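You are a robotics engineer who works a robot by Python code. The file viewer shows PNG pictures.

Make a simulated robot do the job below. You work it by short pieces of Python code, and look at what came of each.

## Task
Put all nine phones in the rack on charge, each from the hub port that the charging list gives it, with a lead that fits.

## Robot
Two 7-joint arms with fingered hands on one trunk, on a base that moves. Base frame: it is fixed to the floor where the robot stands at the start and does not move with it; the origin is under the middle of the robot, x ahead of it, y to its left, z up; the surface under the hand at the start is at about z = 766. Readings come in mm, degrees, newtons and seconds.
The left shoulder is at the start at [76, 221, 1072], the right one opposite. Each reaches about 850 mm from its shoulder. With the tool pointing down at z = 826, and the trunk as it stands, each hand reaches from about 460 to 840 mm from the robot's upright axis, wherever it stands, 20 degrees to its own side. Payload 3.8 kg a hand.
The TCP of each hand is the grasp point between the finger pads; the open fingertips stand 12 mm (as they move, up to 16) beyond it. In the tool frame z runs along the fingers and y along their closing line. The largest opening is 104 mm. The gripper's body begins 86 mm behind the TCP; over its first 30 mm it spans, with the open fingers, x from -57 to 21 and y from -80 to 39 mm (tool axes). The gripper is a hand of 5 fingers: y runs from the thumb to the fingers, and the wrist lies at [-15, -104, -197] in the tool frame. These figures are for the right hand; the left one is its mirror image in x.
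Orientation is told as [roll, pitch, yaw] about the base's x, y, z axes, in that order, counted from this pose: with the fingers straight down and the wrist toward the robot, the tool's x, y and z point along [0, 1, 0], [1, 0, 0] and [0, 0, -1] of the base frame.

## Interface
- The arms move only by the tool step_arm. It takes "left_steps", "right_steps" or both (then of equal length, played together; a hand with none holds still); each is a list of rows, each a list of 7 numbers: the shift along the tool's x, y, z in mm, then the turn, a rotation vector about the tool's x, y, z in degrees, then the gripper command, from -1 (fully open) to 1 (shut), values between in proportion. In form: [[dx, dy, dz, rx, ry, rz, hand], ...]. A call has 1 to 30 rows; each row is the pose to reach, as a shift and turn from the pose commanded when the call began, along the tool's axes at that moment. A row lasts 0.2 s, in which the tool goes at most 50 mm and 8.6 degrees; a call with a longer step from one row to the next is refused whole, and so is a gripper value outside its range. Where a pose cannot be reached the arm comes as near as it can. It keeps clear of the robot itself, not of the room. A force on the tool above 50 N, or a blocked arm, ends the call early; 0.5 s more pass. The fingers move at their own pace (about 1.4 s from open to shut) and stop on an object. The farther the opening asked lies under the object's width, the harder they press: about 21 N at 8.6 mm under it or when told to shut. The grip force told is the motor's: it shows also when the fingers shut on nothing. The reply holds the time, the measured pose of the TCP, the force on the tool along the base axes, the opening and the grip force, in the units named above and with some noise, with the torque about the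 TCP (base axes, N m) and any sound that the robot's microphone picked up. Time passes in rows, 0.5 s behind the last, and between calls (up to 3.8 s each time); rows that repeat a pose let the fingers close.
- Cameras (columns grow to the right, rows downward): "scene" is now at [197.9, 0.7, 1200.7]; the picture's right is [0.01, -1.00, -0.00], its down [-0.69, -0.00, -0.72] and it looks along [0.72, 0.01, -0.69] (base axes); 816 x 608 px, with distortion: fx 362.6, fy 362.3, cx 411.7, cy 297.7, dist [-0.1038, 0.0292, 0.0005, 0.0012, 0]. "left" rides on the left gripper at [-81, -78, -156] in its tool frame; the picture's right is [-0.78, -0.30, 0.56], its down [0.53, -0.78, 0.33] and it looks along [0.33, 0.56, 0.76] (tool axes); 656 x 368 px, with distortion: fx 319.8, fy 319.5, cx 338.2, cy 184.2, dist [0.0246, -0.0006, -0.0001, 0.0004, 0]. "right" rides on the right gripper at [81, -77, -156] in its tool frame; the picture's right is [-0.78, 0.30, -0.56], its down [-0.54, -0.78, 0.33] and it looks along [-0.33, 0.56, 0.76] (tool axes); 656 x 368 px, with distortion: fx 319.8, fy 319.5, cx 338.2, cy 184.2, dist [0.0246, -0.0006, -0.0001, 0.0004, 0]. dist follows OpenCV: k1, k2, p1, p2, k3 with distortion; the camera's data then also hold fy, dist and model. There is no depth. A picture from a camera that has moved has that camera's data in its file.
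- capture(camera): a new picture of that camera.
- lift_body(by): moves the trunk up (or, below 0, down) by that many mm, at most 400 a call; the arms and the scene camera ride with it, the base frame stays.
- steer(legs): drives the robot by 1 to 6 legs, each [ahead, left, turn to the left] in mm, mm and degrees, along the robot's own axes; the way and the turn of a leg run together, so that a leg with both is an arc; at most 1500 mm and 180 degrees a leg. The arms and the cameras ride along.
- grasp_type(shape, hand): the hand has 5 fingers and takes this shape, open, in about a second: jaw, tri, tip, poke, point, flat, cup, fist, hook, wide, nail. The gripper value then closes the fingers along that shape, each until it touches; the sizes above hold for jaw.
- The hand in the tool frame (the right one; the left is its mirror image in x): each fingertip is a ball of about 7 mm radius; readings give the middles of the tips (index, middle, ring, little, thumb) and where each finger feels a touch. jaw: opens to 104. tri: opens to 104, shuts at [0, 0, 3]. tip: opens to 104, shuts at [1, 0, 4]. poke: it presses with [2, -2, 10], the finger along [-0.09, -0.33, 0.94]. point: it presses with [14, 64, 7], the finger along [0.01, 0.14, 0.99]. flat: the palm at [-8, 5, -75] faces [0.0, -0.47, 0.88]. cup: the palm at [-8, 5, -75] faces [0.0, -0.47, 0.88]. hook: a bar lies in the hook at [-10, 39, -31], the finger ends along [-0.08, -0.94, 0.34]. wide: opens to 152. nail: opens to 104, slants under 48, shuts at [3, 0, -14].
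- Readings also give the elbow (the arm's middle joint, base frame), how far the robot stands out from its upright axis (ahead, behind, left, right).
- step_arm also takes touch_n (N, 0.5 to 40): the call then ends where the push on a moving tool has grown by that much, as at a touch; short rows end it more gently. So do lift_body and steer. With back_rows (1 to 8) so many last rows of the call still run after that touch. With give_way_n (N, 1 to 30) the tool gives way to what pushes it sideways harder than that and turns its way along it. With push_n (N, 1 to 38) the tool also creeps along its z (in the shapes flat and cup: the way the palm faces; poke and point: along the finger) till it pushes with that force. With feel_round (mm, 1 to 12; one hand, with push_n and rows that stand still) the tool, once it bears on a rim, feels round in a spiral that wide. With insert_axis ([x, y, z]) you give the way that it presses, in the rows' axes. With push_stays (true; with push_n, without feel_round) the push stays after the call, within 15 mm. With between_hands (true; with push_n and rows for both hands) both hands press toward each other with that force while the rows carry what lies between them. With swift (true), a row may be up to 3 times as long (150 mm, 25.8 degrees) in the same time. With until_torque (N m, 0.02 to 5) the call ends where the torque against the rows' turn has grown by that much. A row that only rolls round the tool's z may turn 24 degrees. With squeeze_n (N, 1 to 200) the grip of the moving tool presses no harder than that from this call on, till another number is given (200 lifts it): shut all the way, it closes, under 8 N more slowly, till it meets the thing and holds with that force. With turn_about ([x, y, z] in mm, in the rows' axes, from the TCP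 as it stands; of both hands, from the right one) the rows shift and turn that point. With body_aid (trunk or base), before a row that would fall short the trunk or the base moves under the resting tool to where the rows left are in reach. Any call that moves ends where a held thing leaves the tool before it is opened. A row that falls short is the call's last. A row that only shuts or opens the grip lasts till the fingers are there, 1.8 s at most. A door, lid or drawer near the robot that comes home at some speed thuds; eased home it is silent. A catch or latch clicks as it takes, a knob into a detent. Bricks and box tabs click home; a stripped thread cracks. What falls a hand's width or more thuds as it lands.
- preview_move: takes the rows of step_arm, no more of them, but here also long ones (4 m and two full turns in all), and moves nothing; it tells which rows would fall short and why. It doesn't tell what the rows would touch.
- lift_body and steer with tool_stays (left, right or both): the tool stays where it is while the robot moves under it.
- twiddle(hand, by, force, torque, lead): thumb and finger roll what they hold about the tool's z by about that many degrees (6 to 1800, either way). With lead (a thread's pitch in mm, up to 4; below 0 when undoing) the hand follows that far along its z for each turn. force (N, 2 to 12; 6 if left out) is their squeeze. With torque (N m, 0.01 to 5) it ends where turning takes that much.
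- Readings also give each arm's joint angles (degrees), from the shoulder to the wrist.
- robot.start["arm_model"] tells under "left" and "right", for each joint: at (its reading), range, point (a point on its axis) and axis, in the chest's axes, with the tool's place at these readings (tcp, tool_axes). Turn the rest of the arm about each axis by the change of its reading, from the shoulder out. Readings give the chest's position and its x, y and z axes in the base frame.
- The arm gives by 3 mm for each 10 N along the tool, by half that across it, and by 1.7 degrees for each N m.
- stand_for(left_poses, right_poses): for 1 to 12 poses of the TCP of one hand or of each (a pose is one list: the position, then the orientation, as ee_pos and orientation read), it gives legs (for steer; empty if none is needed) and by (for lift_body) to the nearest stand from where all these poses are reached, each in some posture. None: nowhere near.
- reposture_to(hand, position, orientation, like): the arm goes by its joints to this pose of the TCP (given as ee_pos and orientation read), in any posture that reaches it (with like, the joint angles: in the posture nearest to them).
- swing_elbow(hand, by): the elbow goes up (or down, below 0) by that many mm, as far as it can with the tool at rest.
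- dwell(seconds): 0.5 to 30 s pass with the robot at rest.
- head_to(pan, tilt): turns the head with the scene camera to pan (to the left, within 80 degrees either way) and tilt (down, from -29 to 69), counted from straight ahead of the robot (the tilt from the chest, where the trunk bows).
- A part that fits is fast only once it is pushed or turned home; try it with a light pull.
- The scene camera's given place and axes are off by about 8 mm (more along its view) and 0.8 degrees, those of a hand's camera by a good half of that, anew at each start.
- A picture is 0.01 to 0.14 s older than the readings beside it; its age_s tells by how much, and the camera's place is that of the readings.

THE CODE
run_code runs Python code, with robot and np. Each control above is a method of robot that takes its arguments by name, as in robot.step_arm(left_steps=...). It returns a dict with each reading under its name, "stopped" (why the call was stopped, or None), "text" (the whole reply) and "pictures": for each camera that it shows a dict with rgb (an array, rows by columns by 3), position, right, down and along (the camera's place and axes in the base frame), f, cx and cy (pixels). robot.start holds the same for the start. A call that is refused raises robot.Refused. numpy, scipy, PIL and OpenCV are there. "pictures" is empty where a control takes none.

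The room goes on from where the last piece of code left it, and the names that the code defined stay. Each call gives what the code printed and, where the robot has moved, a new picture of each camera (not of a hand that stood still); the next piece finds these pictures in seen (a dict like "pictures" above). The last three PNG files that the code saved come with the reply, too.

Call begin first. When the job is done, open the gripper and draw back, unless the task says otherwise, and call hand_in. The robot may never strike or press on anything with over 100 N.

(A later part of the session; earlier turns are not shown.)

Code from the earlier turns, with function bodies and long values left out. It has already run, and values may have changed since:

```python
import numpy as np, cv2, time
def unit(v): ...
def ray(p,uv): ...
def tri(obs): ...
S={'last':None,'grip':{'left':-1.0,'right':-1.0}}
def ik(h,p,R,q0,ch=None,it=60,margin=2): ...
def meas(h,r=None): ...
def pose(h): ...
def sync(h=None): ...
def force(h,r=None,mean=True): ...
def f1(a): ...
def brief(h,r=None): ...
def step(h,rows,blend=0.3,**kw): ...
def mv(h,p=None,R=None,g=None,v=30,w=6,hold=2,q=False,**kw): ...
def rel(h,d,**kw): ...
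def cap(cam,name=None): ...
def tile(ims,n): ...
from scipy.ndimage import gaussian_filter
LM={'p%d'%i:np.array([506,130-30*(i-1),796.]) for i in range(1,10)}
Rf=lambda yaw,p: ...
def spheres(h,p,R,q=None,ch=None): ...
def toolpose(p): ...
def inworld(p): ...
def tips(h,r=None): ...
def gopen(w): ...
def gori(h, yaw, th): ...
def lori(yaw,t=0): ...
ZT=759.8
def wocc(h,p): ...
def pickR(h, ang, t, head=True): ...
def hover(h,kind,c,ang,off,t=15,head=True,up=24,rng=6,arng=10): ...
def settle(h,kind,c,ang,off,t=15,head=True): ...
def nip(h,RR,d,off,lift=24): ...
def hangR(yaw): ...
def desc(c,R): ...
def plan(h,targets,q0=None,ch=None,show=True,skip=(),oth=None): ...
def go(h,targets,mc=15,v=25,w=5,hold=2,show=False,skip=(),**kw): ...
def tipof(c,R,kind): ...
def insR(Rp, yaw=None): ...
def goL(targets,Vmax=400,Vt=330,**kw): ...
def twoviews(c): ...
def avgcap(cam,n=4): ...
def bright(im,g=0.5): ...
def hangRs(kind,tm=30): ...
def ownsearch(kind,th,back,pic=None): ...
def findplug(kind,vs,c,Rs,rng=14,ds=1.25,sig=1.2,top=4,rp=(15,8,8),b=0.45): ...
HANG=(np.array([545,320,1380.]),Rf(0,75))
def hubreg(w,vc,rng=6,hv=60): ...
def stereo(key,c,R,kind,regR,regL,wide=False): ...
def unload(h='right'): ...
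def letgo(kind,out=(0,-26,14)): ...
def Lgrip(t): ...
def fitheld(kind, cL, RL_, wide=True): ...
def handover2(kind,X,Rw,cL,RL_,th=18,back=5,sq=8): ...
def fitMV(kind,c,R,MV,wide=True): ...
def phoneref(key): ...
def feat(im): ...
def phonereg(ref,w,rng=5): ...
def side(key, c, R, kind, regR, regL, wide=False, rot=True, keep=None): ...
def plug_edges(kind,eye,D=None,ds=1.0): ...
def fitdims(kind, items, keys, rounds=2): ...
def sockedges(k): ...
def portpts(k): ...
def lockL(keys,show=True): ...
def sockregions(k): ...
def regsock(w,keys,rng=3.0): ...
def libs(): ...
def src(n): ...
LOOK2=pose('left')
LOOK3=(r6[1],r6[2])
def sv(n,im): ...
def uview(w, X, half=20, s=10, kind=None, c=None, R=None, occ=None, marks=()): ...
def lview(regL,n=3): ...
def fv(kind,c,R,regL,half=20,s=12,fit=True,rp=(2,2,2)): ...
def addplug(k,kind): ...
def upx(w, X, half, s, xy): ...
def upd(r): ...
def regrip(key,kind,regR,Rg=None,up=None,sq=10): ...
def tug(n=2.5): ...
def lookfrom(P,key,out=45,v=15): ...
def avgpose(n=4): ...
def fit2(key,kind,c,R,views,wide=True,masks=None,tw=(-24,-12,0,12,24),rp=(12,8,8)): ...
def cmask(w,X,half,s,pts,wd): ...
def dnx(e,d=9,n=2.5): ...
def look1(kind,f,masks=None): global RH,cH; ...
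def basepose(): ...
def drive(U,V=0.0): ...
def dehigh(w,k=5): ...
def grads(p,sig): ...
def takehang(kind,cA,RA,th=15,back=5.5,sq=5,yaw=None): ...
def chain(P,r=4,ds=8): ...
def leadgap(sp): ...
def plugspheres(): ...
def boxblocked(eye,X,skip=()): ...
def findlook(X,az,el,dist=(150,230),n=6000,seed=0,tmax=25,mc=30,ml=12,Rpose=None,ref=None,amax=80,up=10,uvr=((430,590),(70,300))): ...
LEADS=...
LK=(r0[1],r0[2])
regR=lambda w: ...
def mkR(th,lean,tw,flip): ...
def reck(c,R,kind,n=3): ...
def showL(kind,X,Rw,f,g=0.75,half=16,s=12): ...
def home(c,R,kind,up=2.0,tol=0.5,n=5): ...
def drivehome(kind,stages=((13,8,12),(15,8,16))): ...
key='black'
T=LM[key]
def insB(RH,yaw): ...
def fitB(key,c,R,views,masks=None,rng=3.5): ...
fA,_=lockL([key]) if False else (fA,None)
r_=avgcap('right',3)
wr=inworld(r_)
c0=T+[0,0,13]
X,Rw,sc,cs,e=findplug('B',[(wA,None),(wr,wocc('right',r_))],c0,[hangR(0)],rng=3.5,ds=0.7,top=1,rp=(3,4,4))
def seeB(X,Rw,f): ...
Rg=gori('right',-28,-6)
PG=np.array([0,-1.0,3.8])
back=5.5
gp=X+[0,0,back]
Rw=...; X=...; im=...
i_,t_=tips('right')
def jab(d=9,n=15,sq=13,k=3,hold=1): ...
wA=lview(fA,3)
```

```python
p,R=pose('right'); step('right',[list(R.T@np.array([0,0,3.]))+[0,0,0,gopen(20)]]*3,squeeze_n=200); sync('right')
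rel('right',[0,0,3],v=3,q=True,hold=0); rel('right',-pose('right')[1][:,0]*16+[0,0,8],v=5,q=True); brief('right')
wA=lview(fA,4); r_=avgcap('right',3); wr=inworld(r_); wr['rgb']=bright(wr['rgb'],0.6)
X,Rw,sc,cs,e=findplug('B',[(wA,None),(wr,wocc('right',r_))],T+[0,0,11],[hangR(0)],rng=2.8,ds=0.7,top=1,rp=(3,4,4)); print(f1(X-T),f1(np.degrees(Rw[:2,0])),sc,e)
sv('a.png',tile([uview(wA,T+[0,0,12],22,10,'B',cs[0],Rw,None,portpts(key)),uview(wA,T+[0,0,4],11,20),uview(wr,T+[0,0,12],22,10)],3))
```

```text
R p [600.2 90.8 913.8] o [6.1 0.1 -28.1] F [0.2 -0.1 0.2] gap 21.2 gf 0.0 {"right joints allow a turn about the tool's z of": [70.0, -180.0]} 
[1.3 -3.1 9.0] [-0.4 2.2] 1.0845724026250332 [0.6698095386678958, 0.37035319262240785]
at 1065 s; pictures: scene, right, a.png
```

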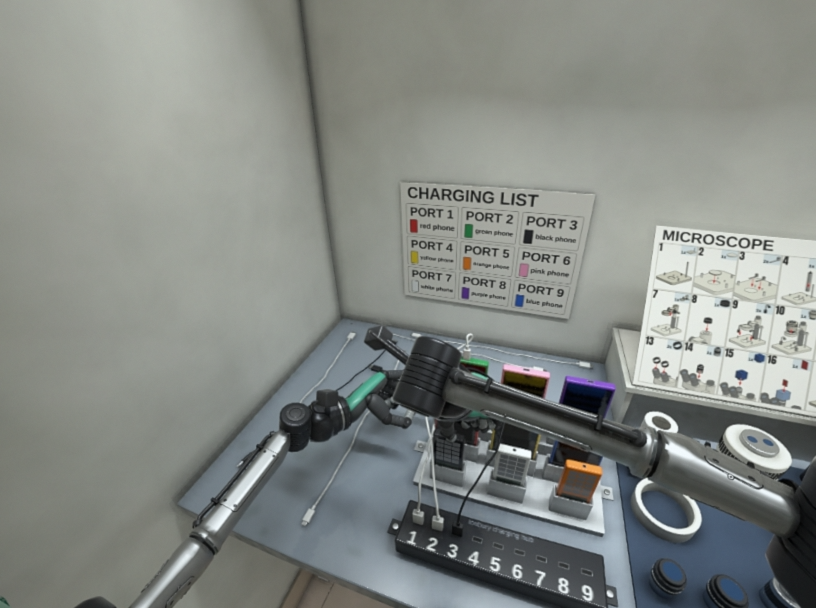

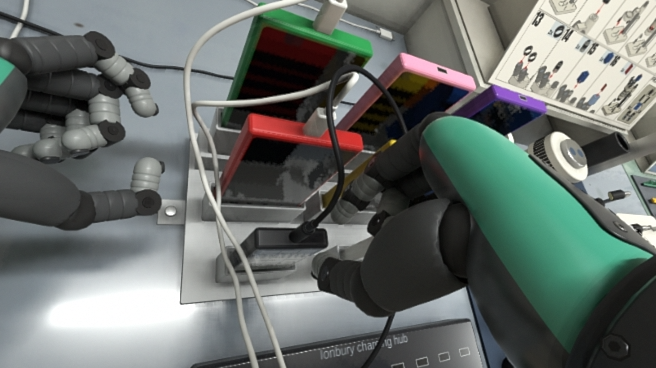

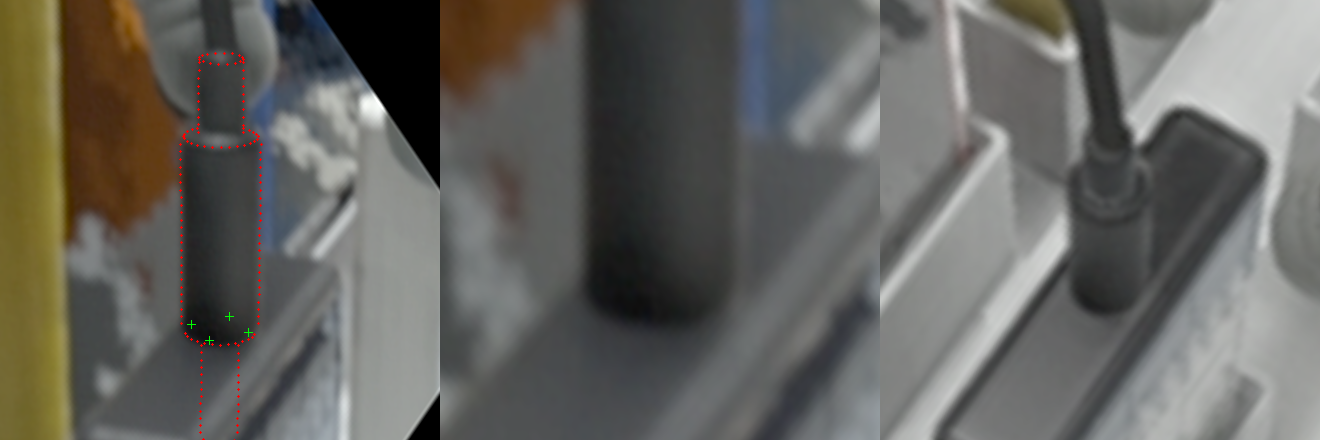

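```python
addplug('black','B')
r=rel('right',[-15,-10,45],v=8,touch_n=4); r=rel('right',[-20,-20,70],v=15,touch_n=4)
go('right',([500,-70,1070],gori('right',20,-20)),v=25)
p,R=pose('left'); goL([(p+[-10,70,20],R),([600,300,950],Rf(10,30))],v=20)
sc_=avgcap('scene',2); rr=inworld(avgcap('right',2))
sv('a.png',tile([cv2.resize(sc_['rgb'][300:600,350:650],None,fx=3,fy=3,interpolation=cv2.INTER_CUBIC),cv2.resize(rr['rgb'][0:300,100:400],None,fx=3,fy=3,interpolation=cv2.INTER_CUBIC)],2))
```

```text
R p [584.8 81.7 956.4] o [6.1 0.1 -28.1] F [0.5 -0.2 0.1] gap 21.2 gf 0.0 {"right joints allow a turn about the tool's z of": [90.0, -210.0]} 
R p [565.4 61.3 1028.7] o [6.1 0.1 -28.1] F [-0.3 0.2 0.1] gap 21.2 gf 0.1 {"right joints allow a turn about the tool's z of": [80.0, -250.0]}
at 1080 s; pictures: scene, right, left, a.png
```

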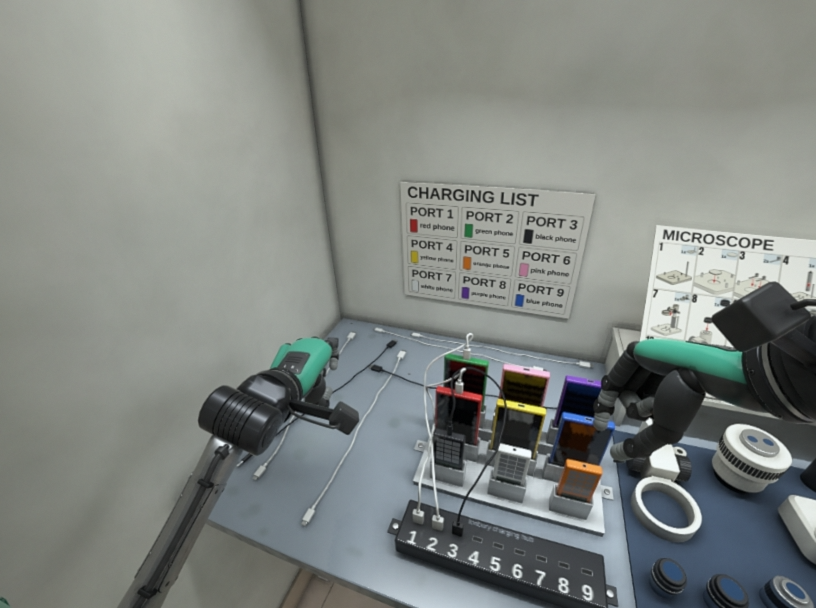

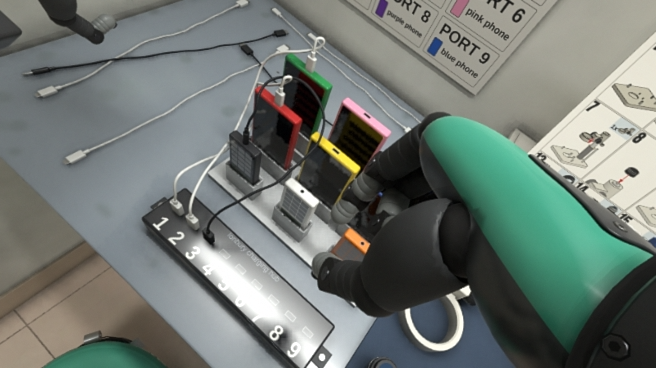

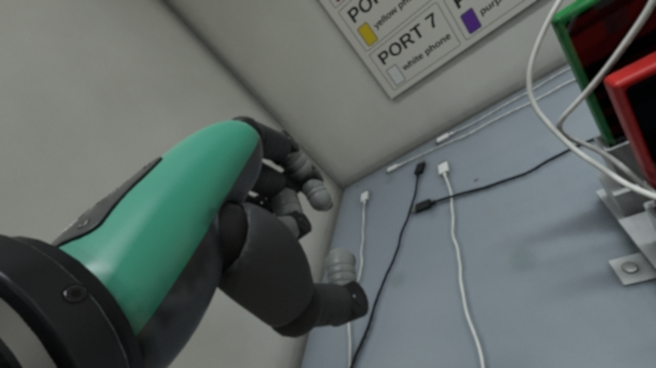

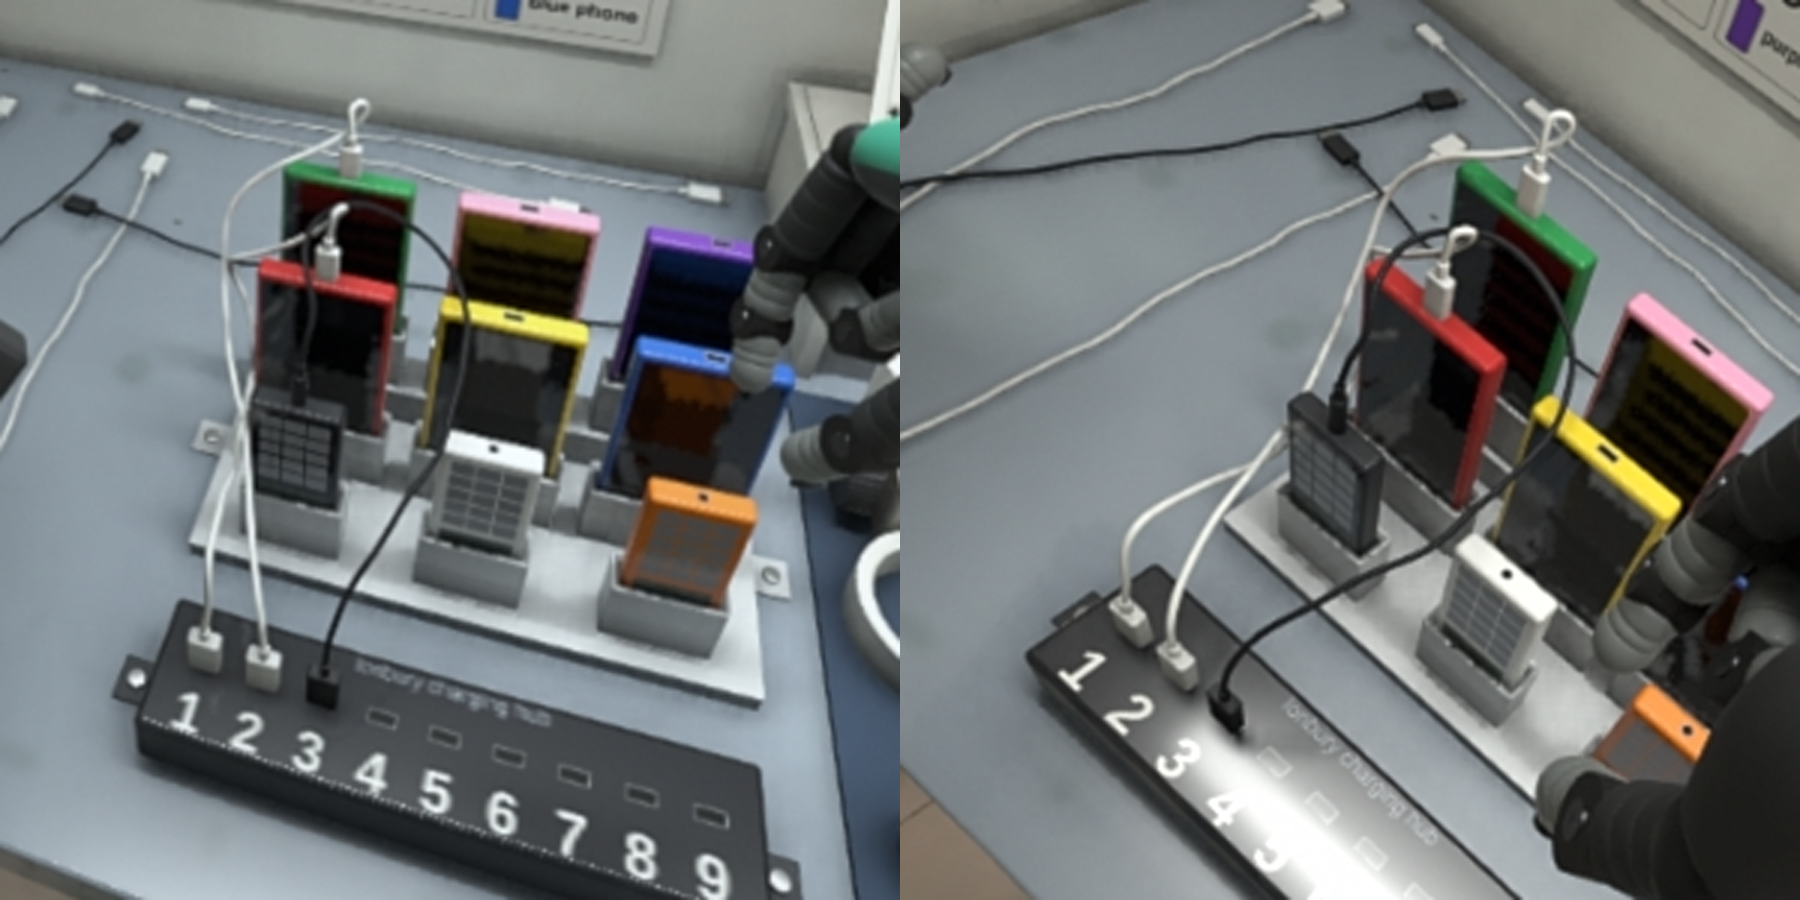

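```python
open('lib43.py','w').write('''
def curve3d(va,A,vb,B,n=40,keep=12):
    def dens(P,n):
        P=np.array(P,float); s=np.r_[0,np.cumsum(np.linalg.norm(np.diff(P,axis=0),axis=1))]; t=np.linspace(0,s[-1],n); return np.c_[np.interp(t,s,P[:,0]),np.interp(t,s,P[:,1])]
    ra,rb=ray(va,dens(A,n)),ray(vb,dens(B,3*n)); b=vb['position']-va['position']
    cr=np.cross(ra[:,None],rb[None]); C=np.abs(cr@b)/np.linalg.norm(cr,axis=2)+4*np.abs(np.linspace(0,1,n)[:,None]-np.linspace(0,1,3*n)[None])
    D=np.full(C.shape,1e9); D[0,0]=0; K=np.zeros(C.shape,int)
    for i in range(1,n):
        for j in range(3*n):
            lo=max(0,j-9); c=D[i-1,lo:j+1]+0.08*(j-np.arange(lo,j+1)-3)**2; K[i,j]=lo+c.argmin(); D[i,j]=c.min()+C[i,j]
    j=3*n-1; J=[j]
    for i in range(n-1,0,-1): j=K[i,j]; J.append(j)
    J=J[::-1]; Pa,Pb=dens(A,n),dens(B,3*n); X=np.array([tri([(va,Pa[i]),(vb,Pb[j])])[0] for i,j in enumerate(J)])
    X=np.c_[[gaussian_filter(X[:,k],1.0,mode='nearest') for k in range(3)]].T
    return X[np.linspace(0,n-1,keep).round().astype(int)]
''')
exec(open('lib43.py').read())
fs=lambda P:np.array(P)/3+[350,300]; fr_=lambda P:(np.array(P)-[900,0])/3+[100,0]
LEADS['l3']=curve3d(sc_,fs([(325,668),(335,615),(365,560),(405,505),(440,455),(460,390),(466,320),(452,265),(415,220),(365,203),(325,218),(306,255),(312,320),(300,385)]),rr,fr_([(1225,690),(1235,655),(1290,615),(1370,572),(1450,535),(1520,470),(1565,410),(1570,340),(1535,280),(1480,238),(1430,232),(1385,262),(1365,330),(1342,390)]))
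LEADS['l2']=curve3d(sc_,fs([(263,645),(252,540),(240,440),(228,330),(228,215),(270,165),(335,135),(360,102)]),rr,fr_([(1172,650),(1175,600),(1215,520),(1285,425),(1330,330),(1375,215),(1410,168),(1480,155),(1545,150),(1562,115)]))
LEADS['l1']=curve3d(sc_,fs([(206,630),(210,560),(222,500),(245,430),(250,380),(240,310),(228,260),(275,248),(320,228),(343,207)]),rr,fr_([(1126,600),(1128,540),(1170,505),(1240,470),(1285,445),(1345,350),(1372,250),(1420,252),(1470,232)]))
for k,v in LEADS.items(): print(k,np.round(v).astype(int).tolist(),round(np.linalg.norm(np.diff(v,axis=0),axis=1).sum()))
for k in ('p4','p5','yellow','white'):
    R=gori('right',0,-13); print(k,leadgap(spheres('right',LM[k]+[0,0,20],R)))
```

```text
l1 [[510, 127, 827], [516, 127, 857], [532, 130, 865], [571, 135, 850], [600, 137, 841], [626, 139, 854], [646, 145, 861], [671, 157, 873], [690, 167, 883], [686, 146, 911], [677, 124, 935], [673, 103, 963]] 329
l2 [[509, 98, 828], [526, 106, 849], [544, 114, 856], [580, 128, 854], [608, 139, 852], [641, 153, 861], [664, 161, 873], [688, 169, 899], [705, 170, 918], [729, 152, 939], [734, 129, 956], [729, 106, 990]] 351
l3 [[511, 68, 825], [528, 63, 858], [545, 53, 877], [572, 38, 896], [601, 30, 902], [641, 29, 914], [670, 36, 926], [673, 61, 961], [666, 88, 973], [644, 111, 959], [623, 106, 940], [612, 108, 903]] 382
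p4 (11, 'palm', 'o.l3')
p5 (36, 'palm', 'o.l3')
yellow (38, 'index', 'o.l3')
white (15, 'index', 'o.l3')
at 1080 s; pictures: none, as the robot has not moved
```

```python
def Rhyp(k,up=30,yaw=0):
    R=gori('right',yaw,-13); p=LM[k]+[0,0,up]; return p,R,ik('right',p,R,[74,20,-100,110,23,-84,110])[0]
for k in ('p4','p6','p9'):
    print(k); findlook(LM[k]+[0,0,10],(125,175),(12,32),dist=(140,330),Rpose=Rhyp(k),ref=LK,tmax=12,amax=70)
for k in ('yellow','orange','purple'):
    print(k,'A'); findlook(LM[k]+[0,0,10],(90,125),(10,30),dist=(130,300),Rpose=Rhyp(k,35,-10),ref=LOOK2,tmax=10,amax=90)
    print(k,'B'); findlook(LM[k]+[0,0,10],(150,180),(10,30),dist=(130,300),Rpose=Rhyp(k,35,-10),ref=LOOK3,tmax=10,amax=90)
```

```text
p4
100 [572.5 100.9 895.2] [50.2 -29.0 -72.3] [ -4  42 -25 124   4 -13 -14] uv [562. 113.] d 180 az 142 el 27 arm 28 lead 16
118 [491.4 121.0 853.6] [18.5 -31.4 -35.8] [-29  21 -13 135   1 -26  -8] uv [456. 160.] d 235 az 163 el 28 arm 39 lead 19
119 [490.6 122.0 851.5] [16.7 -31.8 -34.1] [-30  21 -12 135   2 -25  -7] uv [456. 160.] d 235 az 163 el 28 arm 41 lead 17
123 [483.5 101.1 843.9] [-8.1 -35.0 -17.7] [-30  22 -12 132  15 -20   3] uv [430. 208.] d 241 az 163 el 32 arm 50 lead 22
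125 [509.2 196.3 854.1] [-5.3 -34.3 -17.9] [-31  39   0 130  25 -16  10] uv [575. 138.] d 262 az 140 el 31 arm 93 lead 53
p6
108 [551.7 55.6 902.0] [62.8 -26.5 -71.7] [-15  19 -25 125 -18 -13 -27] uv [542.  73.] d 182 az 147 el 19 arm 25 lead 22
116 [484.4 42.0 867.9] [10.1 -42.5 -40.9] [-24  26 -22 130   8 -13  -6] uv [448. 224.] d 251 az 158 el 26 arm 26 lead 46
119 [490.8 61.2 853.7] [18.5 -31.4 -35.8] [-27  10 -21 133  -9 -29 -11] uv [456. 160.] d 235 az 163 el 28 arm 39 lead 23
119 [489.9 62.2 851.6] [16.7 -31.8 -34.1] [-28  10 -21 132  -8 -28 -10] uv [456. 160.] d 235 az 163 el 28 arm 41 lead 22
121 [505.5 95.6 855.2] [33.8 -28.5 -41.0] [-28   7 -19 132 -19 -26 -17] uv [486.  79.] d 219 az 158 el 23 arm 52 lead 15
p9
93 [558.9 -51.9 883.5] [36.4 -39.7 -65.0] [ -1  15 -36 115  -3 -18 -16] uv [545. 183.] d 188 az 145 el 27 arm 35 lead 56
93 [536.2 -53.1 841.4] [16.3 -32.1 -39.5] [-12  -2 -32 115 -15 -31 -10] uv [462. 189.] d 190 az 161 el 32 arm 31 lead 55
95 [548.5 -17.5 860.7] [28.5 -35.1 -45.6] [-14   0 -29 118 -17 -24 -15] uv [533. 129.] d 190 az 151 el 27 arm 51 lead 39
95 [570.7 -48.5 895.5] [50.2 -29.0 -72.3] [  2  14 -39 116 -11 -25 -23] uv [562. 113.] d 180 az 142 el 27 arm 28 lead 49
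97 [529.1 -49.3 850.6] [18.3 -38.9 -44.7] [-13   4 -31 117  -8 -21 -12] uv [470. 194.] d 201 az 156 el 26 arm 37 lead 56
yellow A
125 [716.6 49.5 1037.8] [61.5 -34.5 -102.2] [  33   24  -21   94   98  -40 -104] uv [565. 146.] d 192 az 125 el 18 arm 27 lead 35
130 [718.2 133.1 998.8] [-4.3 -50.7 -46.1] [ 29  30 -14  88 102 -41 -61] uv [569. 198.] d 261 az 119 el 24 arm 115 lead 32
131 [713.6 182.6 957.6] [-8.5 -27.9 -35.5] [ 37  43 -26  90  82 -44 -26] uv [572.  86.] d 276 az 116 el 29 arm 122 lead 35
132 [717.2 149.0 984.6] [-14.5 -38.8 -36.1] [ 34  37 -20  89  93 -42 -38] uv [561. 179.] d 274 az 117 el 29 arm 120 lead 31
133 [721.8 67.0 1032.2] [49.4 -40.6 -95.2] [ 34  25 -19  91 100 -43 -94] uv [568. 159.] d 210 az 122 el 21 arm 44 lead 22
yellow B
95 [705.9 76.3 1010.0] [29.1 -46.0 -48.8] [ 25  29 -29 111  11 -27   5] uv [559. 210.] d 187 az 155 el 27 arm 36 lead 15
105 [656.3 61.9 988.0] [7.5 -58.4 -15.9] [ -2  -7 -15 117 -14 -16   1] uv [476. 255.] d 203 az 178 el 17 arm 37 lead 29
106 [659.2 130.1 977.6] [23.5 -52.5 -27.8] [ -1   7 -12 120 -10 -22   0] uv [557. 123.] d 207 az 160 el 13 arm 63 lead 19
107 [688.5 64.2 1010.7] [20.9 -48.5 -48.2] [ 26  35 -32 112  18 -22  10] uv [520. 247.] d 206 az 155 el 27 arm 31 lead 12
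107 [647.2 137.8 1001.6] [38.3 -42.0 -30.8] [  2   3 -16 126 -25 -39  -4] uv [577.  75.] d 209 az 165 el 19 arm 37 lead 41
orange A
111 [668.1 -64.1 992.5] [41.7 -48.0 -93.0] [ 29  16 -30  94  93 -32 -88] uv [577. 234.] d 188 az 125 el 24 arm 26 lead 39
117 [685.5 -60.4 992.2] [65.2 -39.7 -105.6] [  26   12  -27   92   98  -31 -117] uv [583. 118.] d 161 az 119 el 14 arm 26 lead 27
118 [679.9 -50.4 989.6] [37.1 -47.9 -91.4] [ 32  16 -28  90  95 -37 -87] uv [587. 206.] d 198 az 118 el 25 arm 43 lead 29
127 [674.3 -51.5 998.1] [52.2 -33.8 -104.8] [ 35  20 -32  94  90 -39 -94] uv [564. 144.] d 204 az 115 el 24 arm 34 lead 48
127 [685.3 -43.0 997.4] [44.2 -41.7 -100.8] [ 35  17 -28  88  97 -43 -94] uv [589. 161.] d 211 az 111 el 25 arm 50 lead 34
orange B
78 [664.0 -40.1 976.9] [47.7 -41.7 -66.4] [ 18  12 -35 109  -8 -24  -9] uv [559. 182.] d 164 az 153 el 22 arm 26 lead 52
85 [638.7 -31.9 950.5] [23.0 -52.0 -42.6] [  4   1 -27 111 -11 -18  -3] uv [503. 221.] d 181 az 161 el 19 arm 43 lead 37
87 [649.9 -22.7 972.2] [29.1 -46.0 -48.8] [ 12   8 -30 113  -8 -29  -3] uv [559. 210.] d 187 az 155 el 27 arm 36 lead 47
94 [624.6 -41.8 940.5] [11.6 -50.1 -29.8] [ -1  -7 -26 112 -16 -21  -1] uv [465. 237.] d 190 az 169 el 21 arm 35 lead 49
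97 [632.4 -34.8 973.0] [20.9 -48.5 -48.2] [ 13  14 -33 115   0 -27   1] uv [520. 247.] d 206 az 155 el 27 arm 31 lead 57
purple A
89 [814.5 -32.6 995.5] [28.0 -33.0 -68.0] [ 59  13 -43  65  68 -30 -51] uv [533.  94.] d 165 az 124 el 26 arm 51 lead 46
100 [814.5 -37.9 1008.9] [38.6 -28.6 -81.6] [ 60  12 -42  63  77 -34 -72] uv [514.  73.] d 174 az 119 el 24 arm 42 lead 51
103 [814.4 -16.7 982.5] [8.0 -33.5 -62.5] [ 64   9 -36  49  87 -44 -63] uv [540. 109.] d 198 az 111 el 29 arm 78 lead 33
109 [785.1 12.4 969.3] [7.7 -26.3 -54.7] [ 59  19 -43  68  69 -43 -34] uv [494.  78.] d 212 az 120 el 28 arm 87 lead 30
110 [798.6 -47.3 952.1] [9.1 -30.0 -73.4] [ 69   1 -35  33  92 -53 -79] uv [449. 107.] d 180 az 111 el 24 arm 41 lead 15
purple B
67 [797.1 -2.9 1006.8] [42.2 -32.7 -45.3] [ 40  -1 -31  83 -17 -40  -3] uv [555.  72.] d 130 az 156 el 24 arm 30 lead 71
73 [779.7 4.4 1025.2] [49.4 -42.2 -52.3] [ 31  -2 -25  90 -21 -27  -7] uv [576.  72.] d 147 az 153 el 15 arm 51 lead 61
74 [778.1 -9.8 1012.0] [30.2 -40.8 -34.1] [ 33  -9 -23  88 -24 -38   2] uv [565. 166.] d 145 az 166 el 28 arm 32 lead 69
79 [774.0 -41.4 1042.2] [47.7 -41.7 -66.4] [ 44  13 -41  89   3 -24  -3] uv [559. 182.] d 164 az 153 el 22 arm 26 lead 74
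80 [773.8 -54.1 1024.7] [22.9 -52.8 -54.2] [ 46  16 -44  83  17 -13   7] uv [522. 253.] d 167 az 151 el 23 arm 32 lead 41
at 1080 s; pictures: none, as the robot has not moved
```

```python
def pickup(kind,c,ang,via=None):
    c=np.array([c[0],c[1],ZT+3.]); R=pickR('left',ang,15,True)
    goL((via or [])+[(c+[0,0,45],R)],v=25)
    cc,a,i0=hover('left',kind,c,ang,6)
    cc,RR,d,i1=settle('left',kind,cc,a%360,6)
    return cc,RR,d,tile([i0,i1],2)
S['deh']=0; kind='C'
cc,RR,d,im=pickup('C',[474,304],180,[([540,300,900],lori(60,15))])
sv('a.png',im)
```

```text
plug [475.9 306.2 762.8] ang 179.3 sc 1.27
touch [None, None, None, None, [2.3, -23.0, -7.6]] mid [471.0 305.7 768.2] mid in plug [5.0 -0.3 5.5] ang 179.0 sc 1.42
at 1090 s; pictures: scene, left, a.png
```

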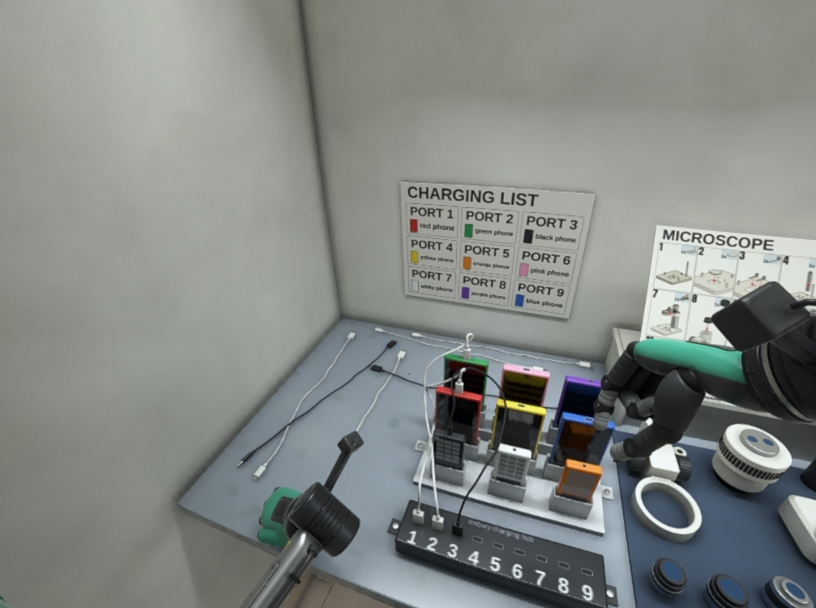

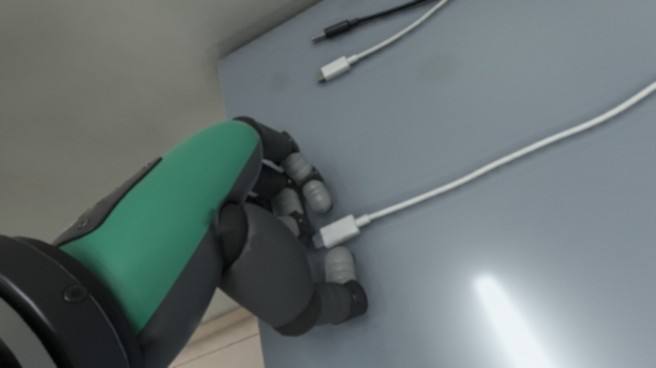

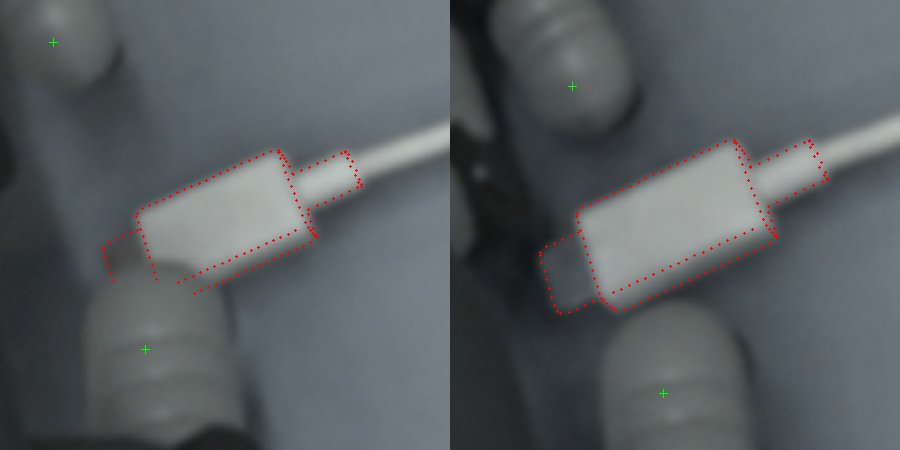

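```python
r=nip('left',RR,d,6)
goL([([470,305,860],lori(80,15)),([500,315,980],Rf(40,15)),([560,325,1080],Rf(10,30))],v=15,w=4); brief('left')
```

```text
L p [470.5 306.7 775.8] o [-14.8 0.1 89.5] F [-0.8 0.4 0.2] gap 4.0 gf 9.4 {'left_touch': [[-1.6, 1.7, -9.2], None, None, None, [-2.2, -7.9, -8.3]], "left joints allow a turn about the tool's z of": [130.0, -50.0]} 
[500.0 315.0 980.0] q [   6   35   -7  142   -7 -109   54] e13/13 el [173 386 959] elbow-wallL:66 upper-wallL:104 fore-wallL:107 
Traceback (most recent call last):
  File "code211", line 2, in <module>
    goL([([470,305,860],lori(80,15)),([500,315,980],Rf(40,15)),([560,325,1080],Rf(10,30))],v=15,w=4); brief('left')
    ~~~^^^^^^^^^^^^^^^^^^^^^^^^^^^^^^^^^^^^^^^^^^^^^^^^^^^^^^^^^^^^^^^^^^^^^^^^^^^^^^^^^^^^^^^^^^^^^
RuntimeError: plan refused: reach False clearance 66
at 1098 s; pictures: scene, left
```

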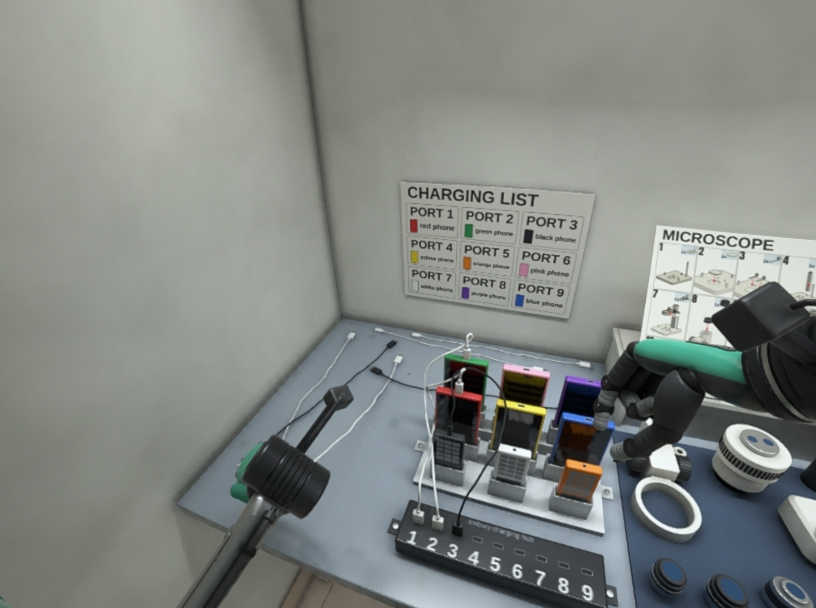

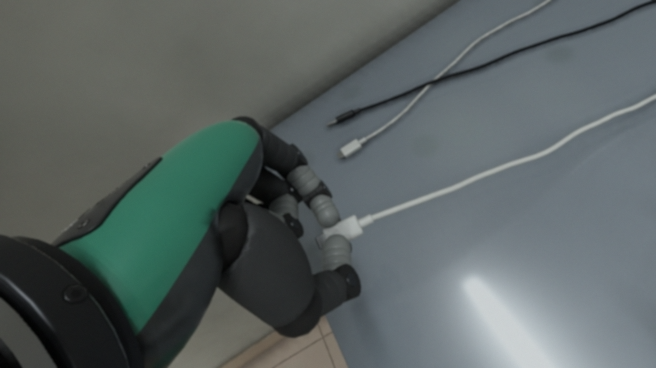

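```python
goL([([560,305,970],Rf(40,15)),([615,320,1110],Rf(5,35))],v=15,w=4); s1=cap('scene')
goL([([620,330,1270],Rf(0,60))],v=15,w=4); brief('left'); sv('a.png',s1['rgb'])
```

```text
L p [612.3 319.2 1113.0] o [0.2 -35.0 5.2] F [0.2 -0.0 0.1] gap 3.2 gf 9.3 {'left_touch': [[-3.2, 4.0, -9.7], None, None, None, [-4.1, -7.8, -8.1]], "left joints allow a turn about the tool's z of": [220.0, -120.0]} 
   err 4.1 mm 0.4 deg
L p [619.3 331.9 1272.6] o [0.0 -60.3 -0.1] F [0.6 0.3 0.0] gap 3.2 gf 8.7 {'left_touch': [[-2.8, 3.2, -9.8], None, None, None, [-2.5, -7.8, -7.7]], "left joints allow a turn about the tool's z of": [220.0, -130.0]}
at 1109 s; pictures: scene, left, a.png
```

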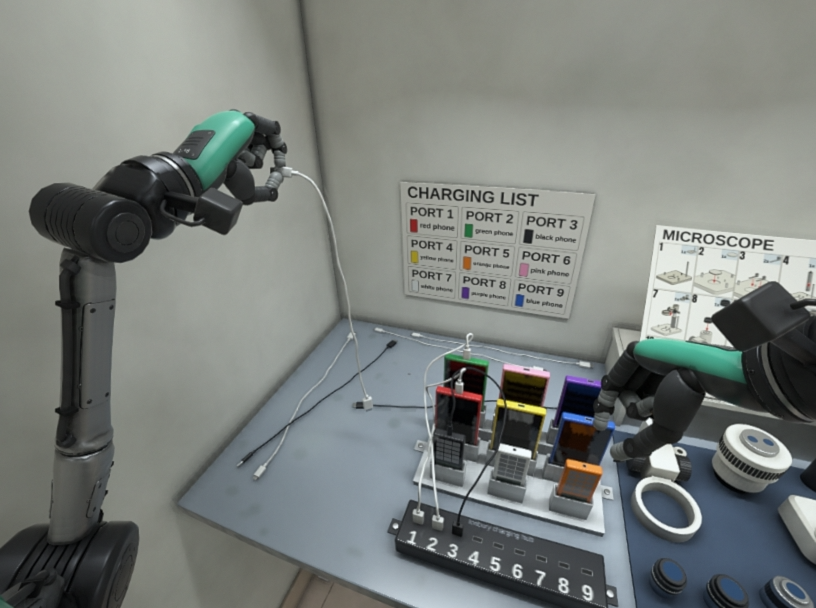

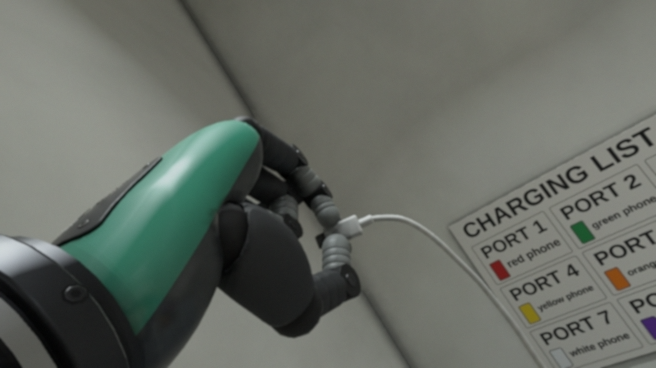

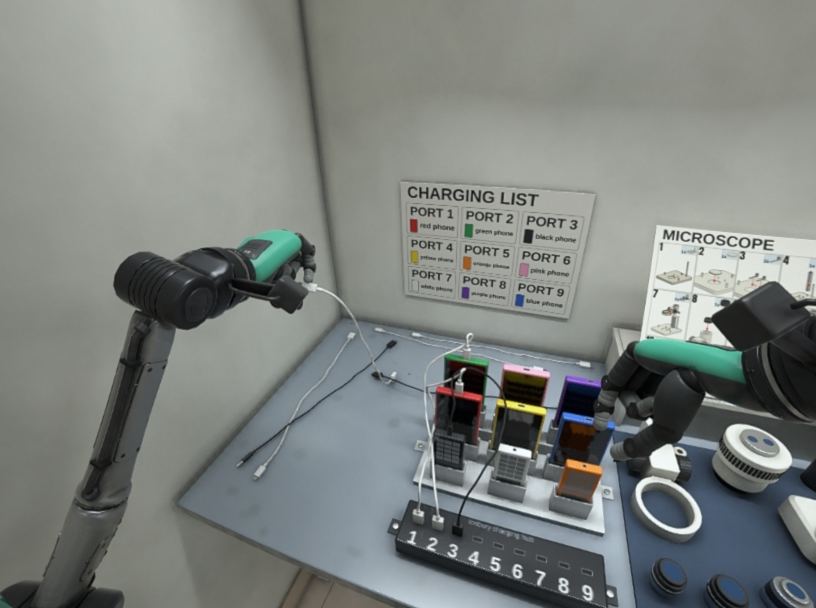

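```python
def hanglook(kind,c0=(556,262,975.)):
    c0=np.array(c0,float)
    mv('right',g=0.3,hold=2,q=True,squeeze_n=200)
    go('right',([470,80,1050],gori('right',15,-25)),v=25)
    v1,v2=twoviews(c0); sc_=cap('scene')
    cA,RA,sc,cs,e=findplug(kind,[(v1,None),(v2,None)],c0,hangRs(kind,20),rng=20,ds=1.6)
    print(desc(cA,RA),'%.2f'%sc,f1(e))
    return cA,RA,(v1,v2,sc_),tile([uview(v1,cA,30,7,kind,cs[0],RA),uview(v2,cA,30,7,kind,cs[1],RA),uview(sc_,cA,30,7,kind,cA,RA)],3)
goL([HANG],v=12,w=3)
cA,RA,VS,im=hanglook('A'); sv('a.png',im)
```

```text
c [550.4 264.1 973.7] axis [ 0.01  0.05 -1.  ] normal yaw 26.8 1.23 [0.7 0.8]
at 1127 s; pictures: scene, right, left, a.png
```

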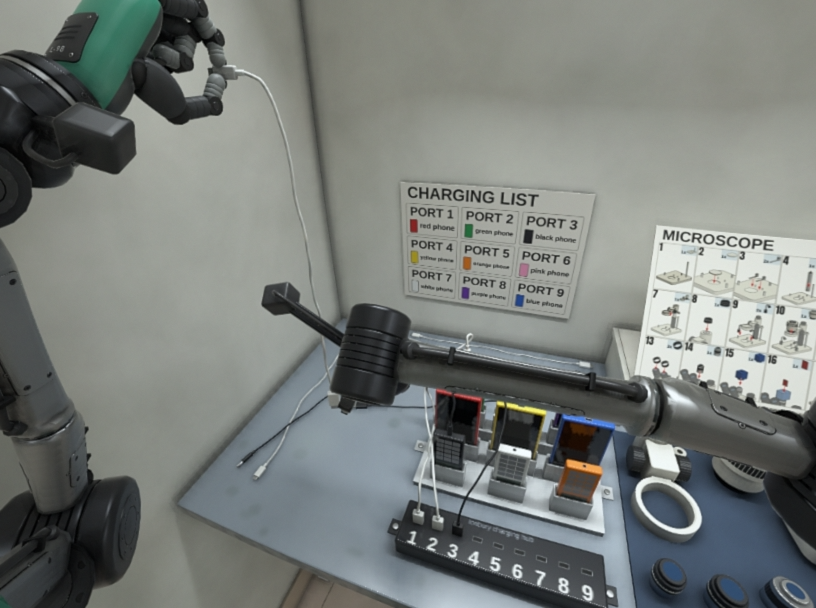

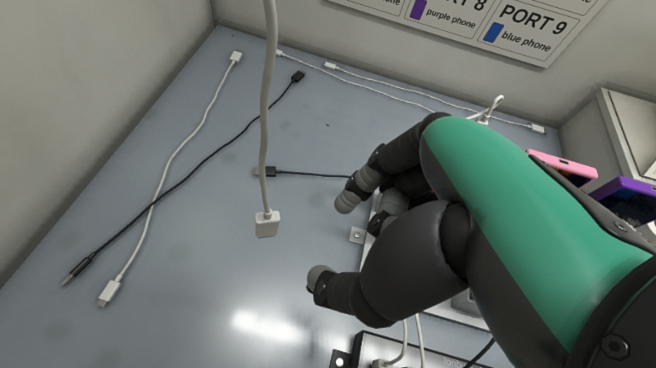

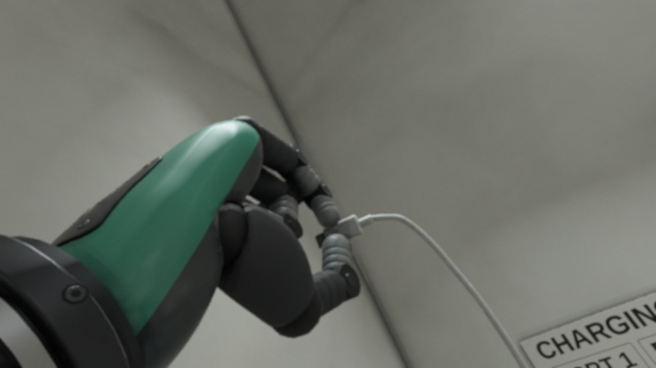

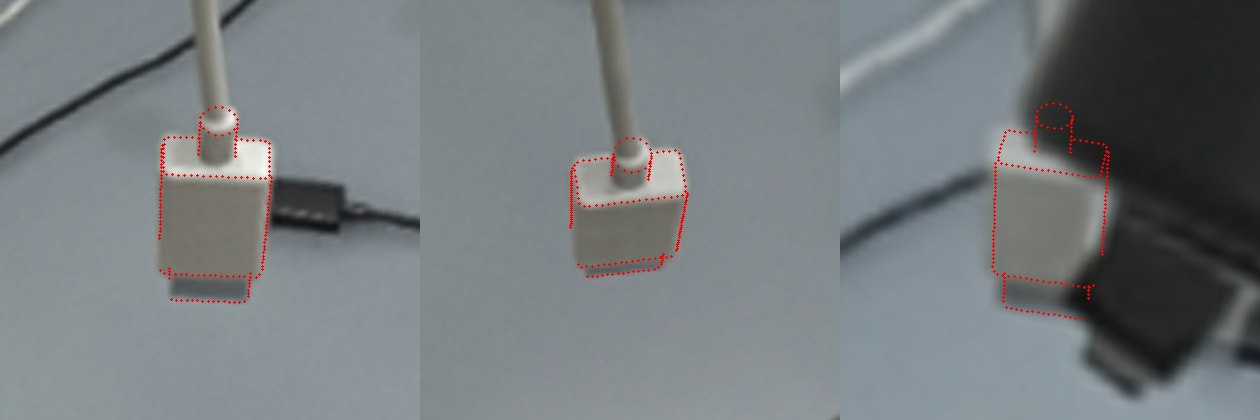

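```python
cH,RH,im0=takehang('A',cA,RA,th=12,back=4.5)
def toport(key_,cH,RH,lv=(600,290,1080)):
    T=LM[key_]
    step('right',[[0,0,0,0,0,0,1]]*3,squeeze_n=8)
    go('right',([535,215,1010],gori('right',15,-15)),v=15)
    goL(([590,320,1280],Rf(0,65)),v=15,w=4)
    go('right',([490,110,1000],gori('right',5,-15)),v=15)
    goL([([600,305,1180],Rf(0,55)),(lv,Rf(-15,50))],v=15,w=4)
    cH,RH,im=ownsearch('A',12,4.5)
    Ri=insR(RH); pr=T+[0,0,14]-Ri@tipof(cH,RH,'A')
    go('right',[([490,pr[1]-10,980],Ri),(pr+[-5,-12,60],Ri),(pr,Ri)],v=12,hold=3,show=True)
    return cH,RH,im
key='p4'; T=LM[key]
cH,RH,im=toport(key,cH,RH,(590,270,1070))
res=findlook(T+[0,0,12],(128,160),(14,32),dist=(150,260),ref=LK,ml=25,tmax=25)
sv('a.png',tile([im0,im],2))
```

```text
moved [2.0 0.6 0.0]
off [2.0 -0.4 1.1] yaw mismatch 0
R p [552.7 265.3 981.4] o [14.3 -2.0 26.9] F [0.0 -0.1 0.1] gap 1.8 gf 4.9 {'right_touch': [[1.5, 2.2, 3.8], None, None, None, [-0.1, -6.7, 2.9]], "right joints allow a turn about the tool's z of": [40.0, -90.0]} 
c [-5.2 -2.5 11.6] tip [-10.0 -4.0 30.8] theta 14.1 lean -4.2 twist -6.2 sc 1.08 tips [1.0 6.8 5.2] [0.6 -11.8 2.9] gf 4.9
c [-3.4 -3.2 8.0] tip [-7.9 -4.1 27.4] theta 13.2 lean -2.6 twist -16.2 sc 1.18 tips [1.1 5.4 3.6] [0.6 -11.8 2.9] gf 7.7
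[490.0 26.8 980.0] q [ 90  26 -93 129  43 -98 121] e0/0 el [ 408 -324 1173] cam-o.cam:68 index-pl_black:120 index-white:129 
[505.4 24.8 898.8] q [  84   26 -102  123   32  -90  123] e0/0 el [ 403 -323 1139] index-white:65 curl-white:78 thumb-pl_p3:86 
[510.4 36.8 838.8] q [  79   22 -107  115   25  -85  126] e0/0 el [ 402 -304 1111] thumb-pl_p3:30 index-rack:37 index-pl_p3:40 
101 [529.5 147.2 878.9] [29.2 -42.0 -37.8] [-29   8  -6 130  26 -13 -44] uv [574. 140.] d 202 az 157 el 26 arm 38 lead 26
107 [527.8 185.5 872.3] [21.5 -37.1 -36.5] [-28  18   1 131  36 -21 -38] uv [589.  85.] d 233 az 144 el 27 arm 64 lead 43
108 [543.1 172.5 874.5] [7.1 -40.1 -34.5] [-22  35  -2 125  56 -16 -32] uv [590. 153.] d 241 az 136 el 31 arm 76 lead 41
109 [541.1 175.8 868.5] [3.5 -39.5 -30.6] [-22  33  -1 125  55 -18 -31] uv [590. 153.] d 241 az 136 el 31 arm 80 lead 40
109 [524.8 153.6 893.3] [12.8 -43.5 -35.3] [-27  25  -2 131  46 -16 -35] uv [577. 190.] d 241 az 147 el 32 arm 39 lead 40
at 1158 s; pictures: scene, right, left, a.png
```

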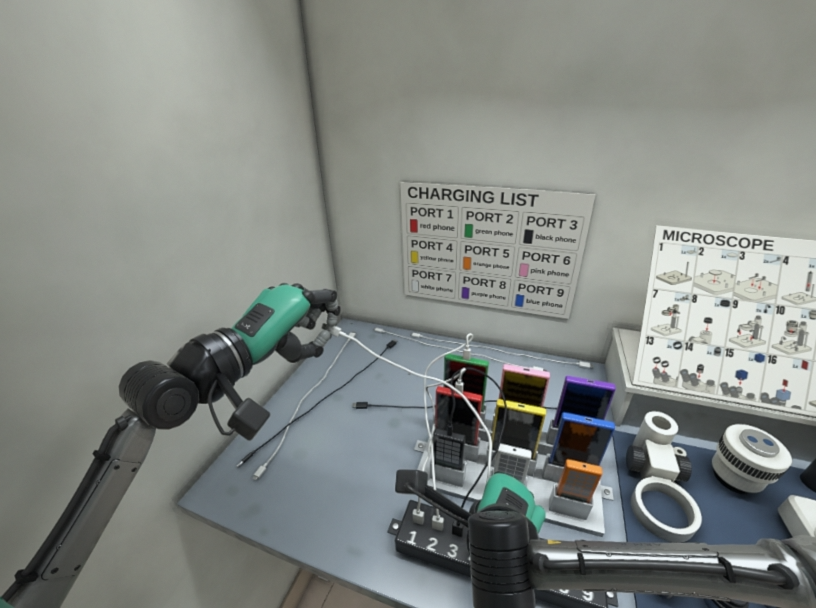

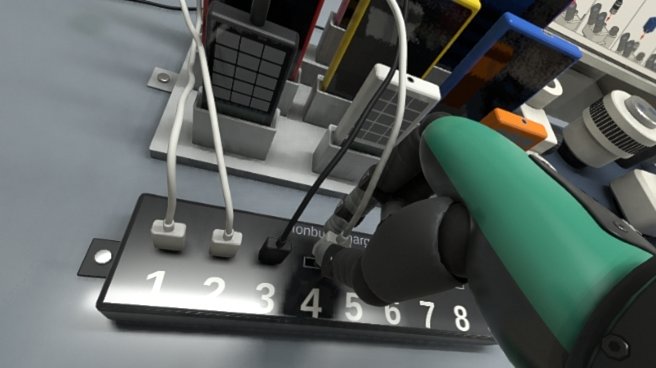

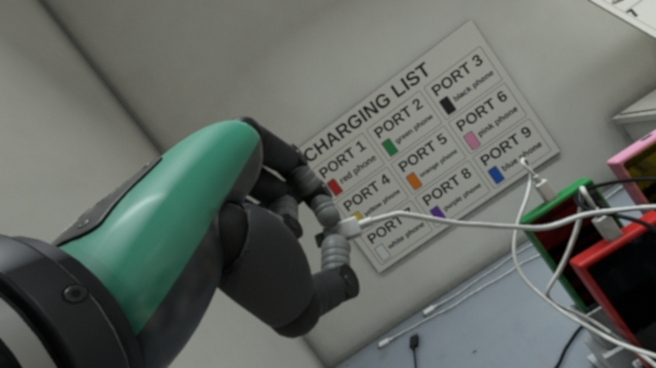

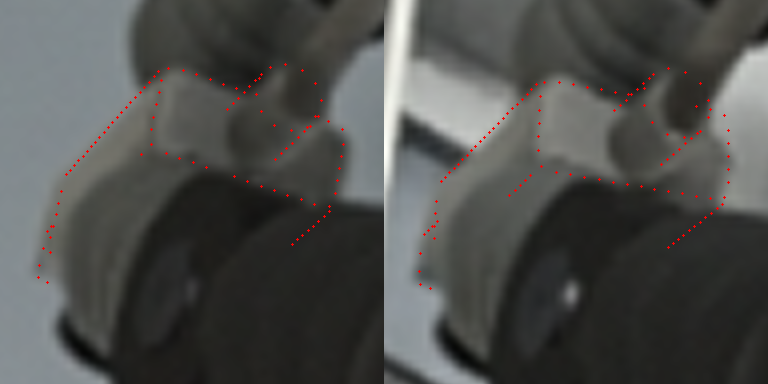

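```python
r0=res[1]; LK=(r0[1],r0[2])
goL([([570,240,970],Rf(-20,45)),(r0[1]+[10,25,30],r0[2]),LK],v=15,w=4,hold=4)
regR=lambda w:hubreg(w,T[1])
regL,iml=lockL(['p4','p5'])
cH,RH,e,Rw,im=stereo(key,cH,RH,'A',regR,regL,wide=True)
c2,R2,e2,Rw2,_=stereo(key,cH,RH,'A',regR,regL)
sv('a.png',tile([im,iml],2))
```

```text
left lock [-0.3 0.1 -0.5] 0.32
tip-socket [-0.1 0.4 11.1] tilt [-3.4 2.2] yaw -11.0 | sc 1.12 [0.0 0.0] reg R [-1.8 0.4] 0.55 L [-0.3 0.1] 0.32 | c [-4.1 -3.4 10.6]  theta 11.9 lean -6.6 twist -5.1
tip-socket [-0.1 0.4 11.0] tilt [-3.9 2.4] yaw -11.1 | sc 1.14 [0.0 0.0] reg R [-1.8 0.4] 0.55 L [-0.3 0.1] 0.32 | c [-4.1 -3.2 10.7]  theta 11.8 lean -7.1 twist -5.0
at 1163 s; pictures: scene, left, a.png
```

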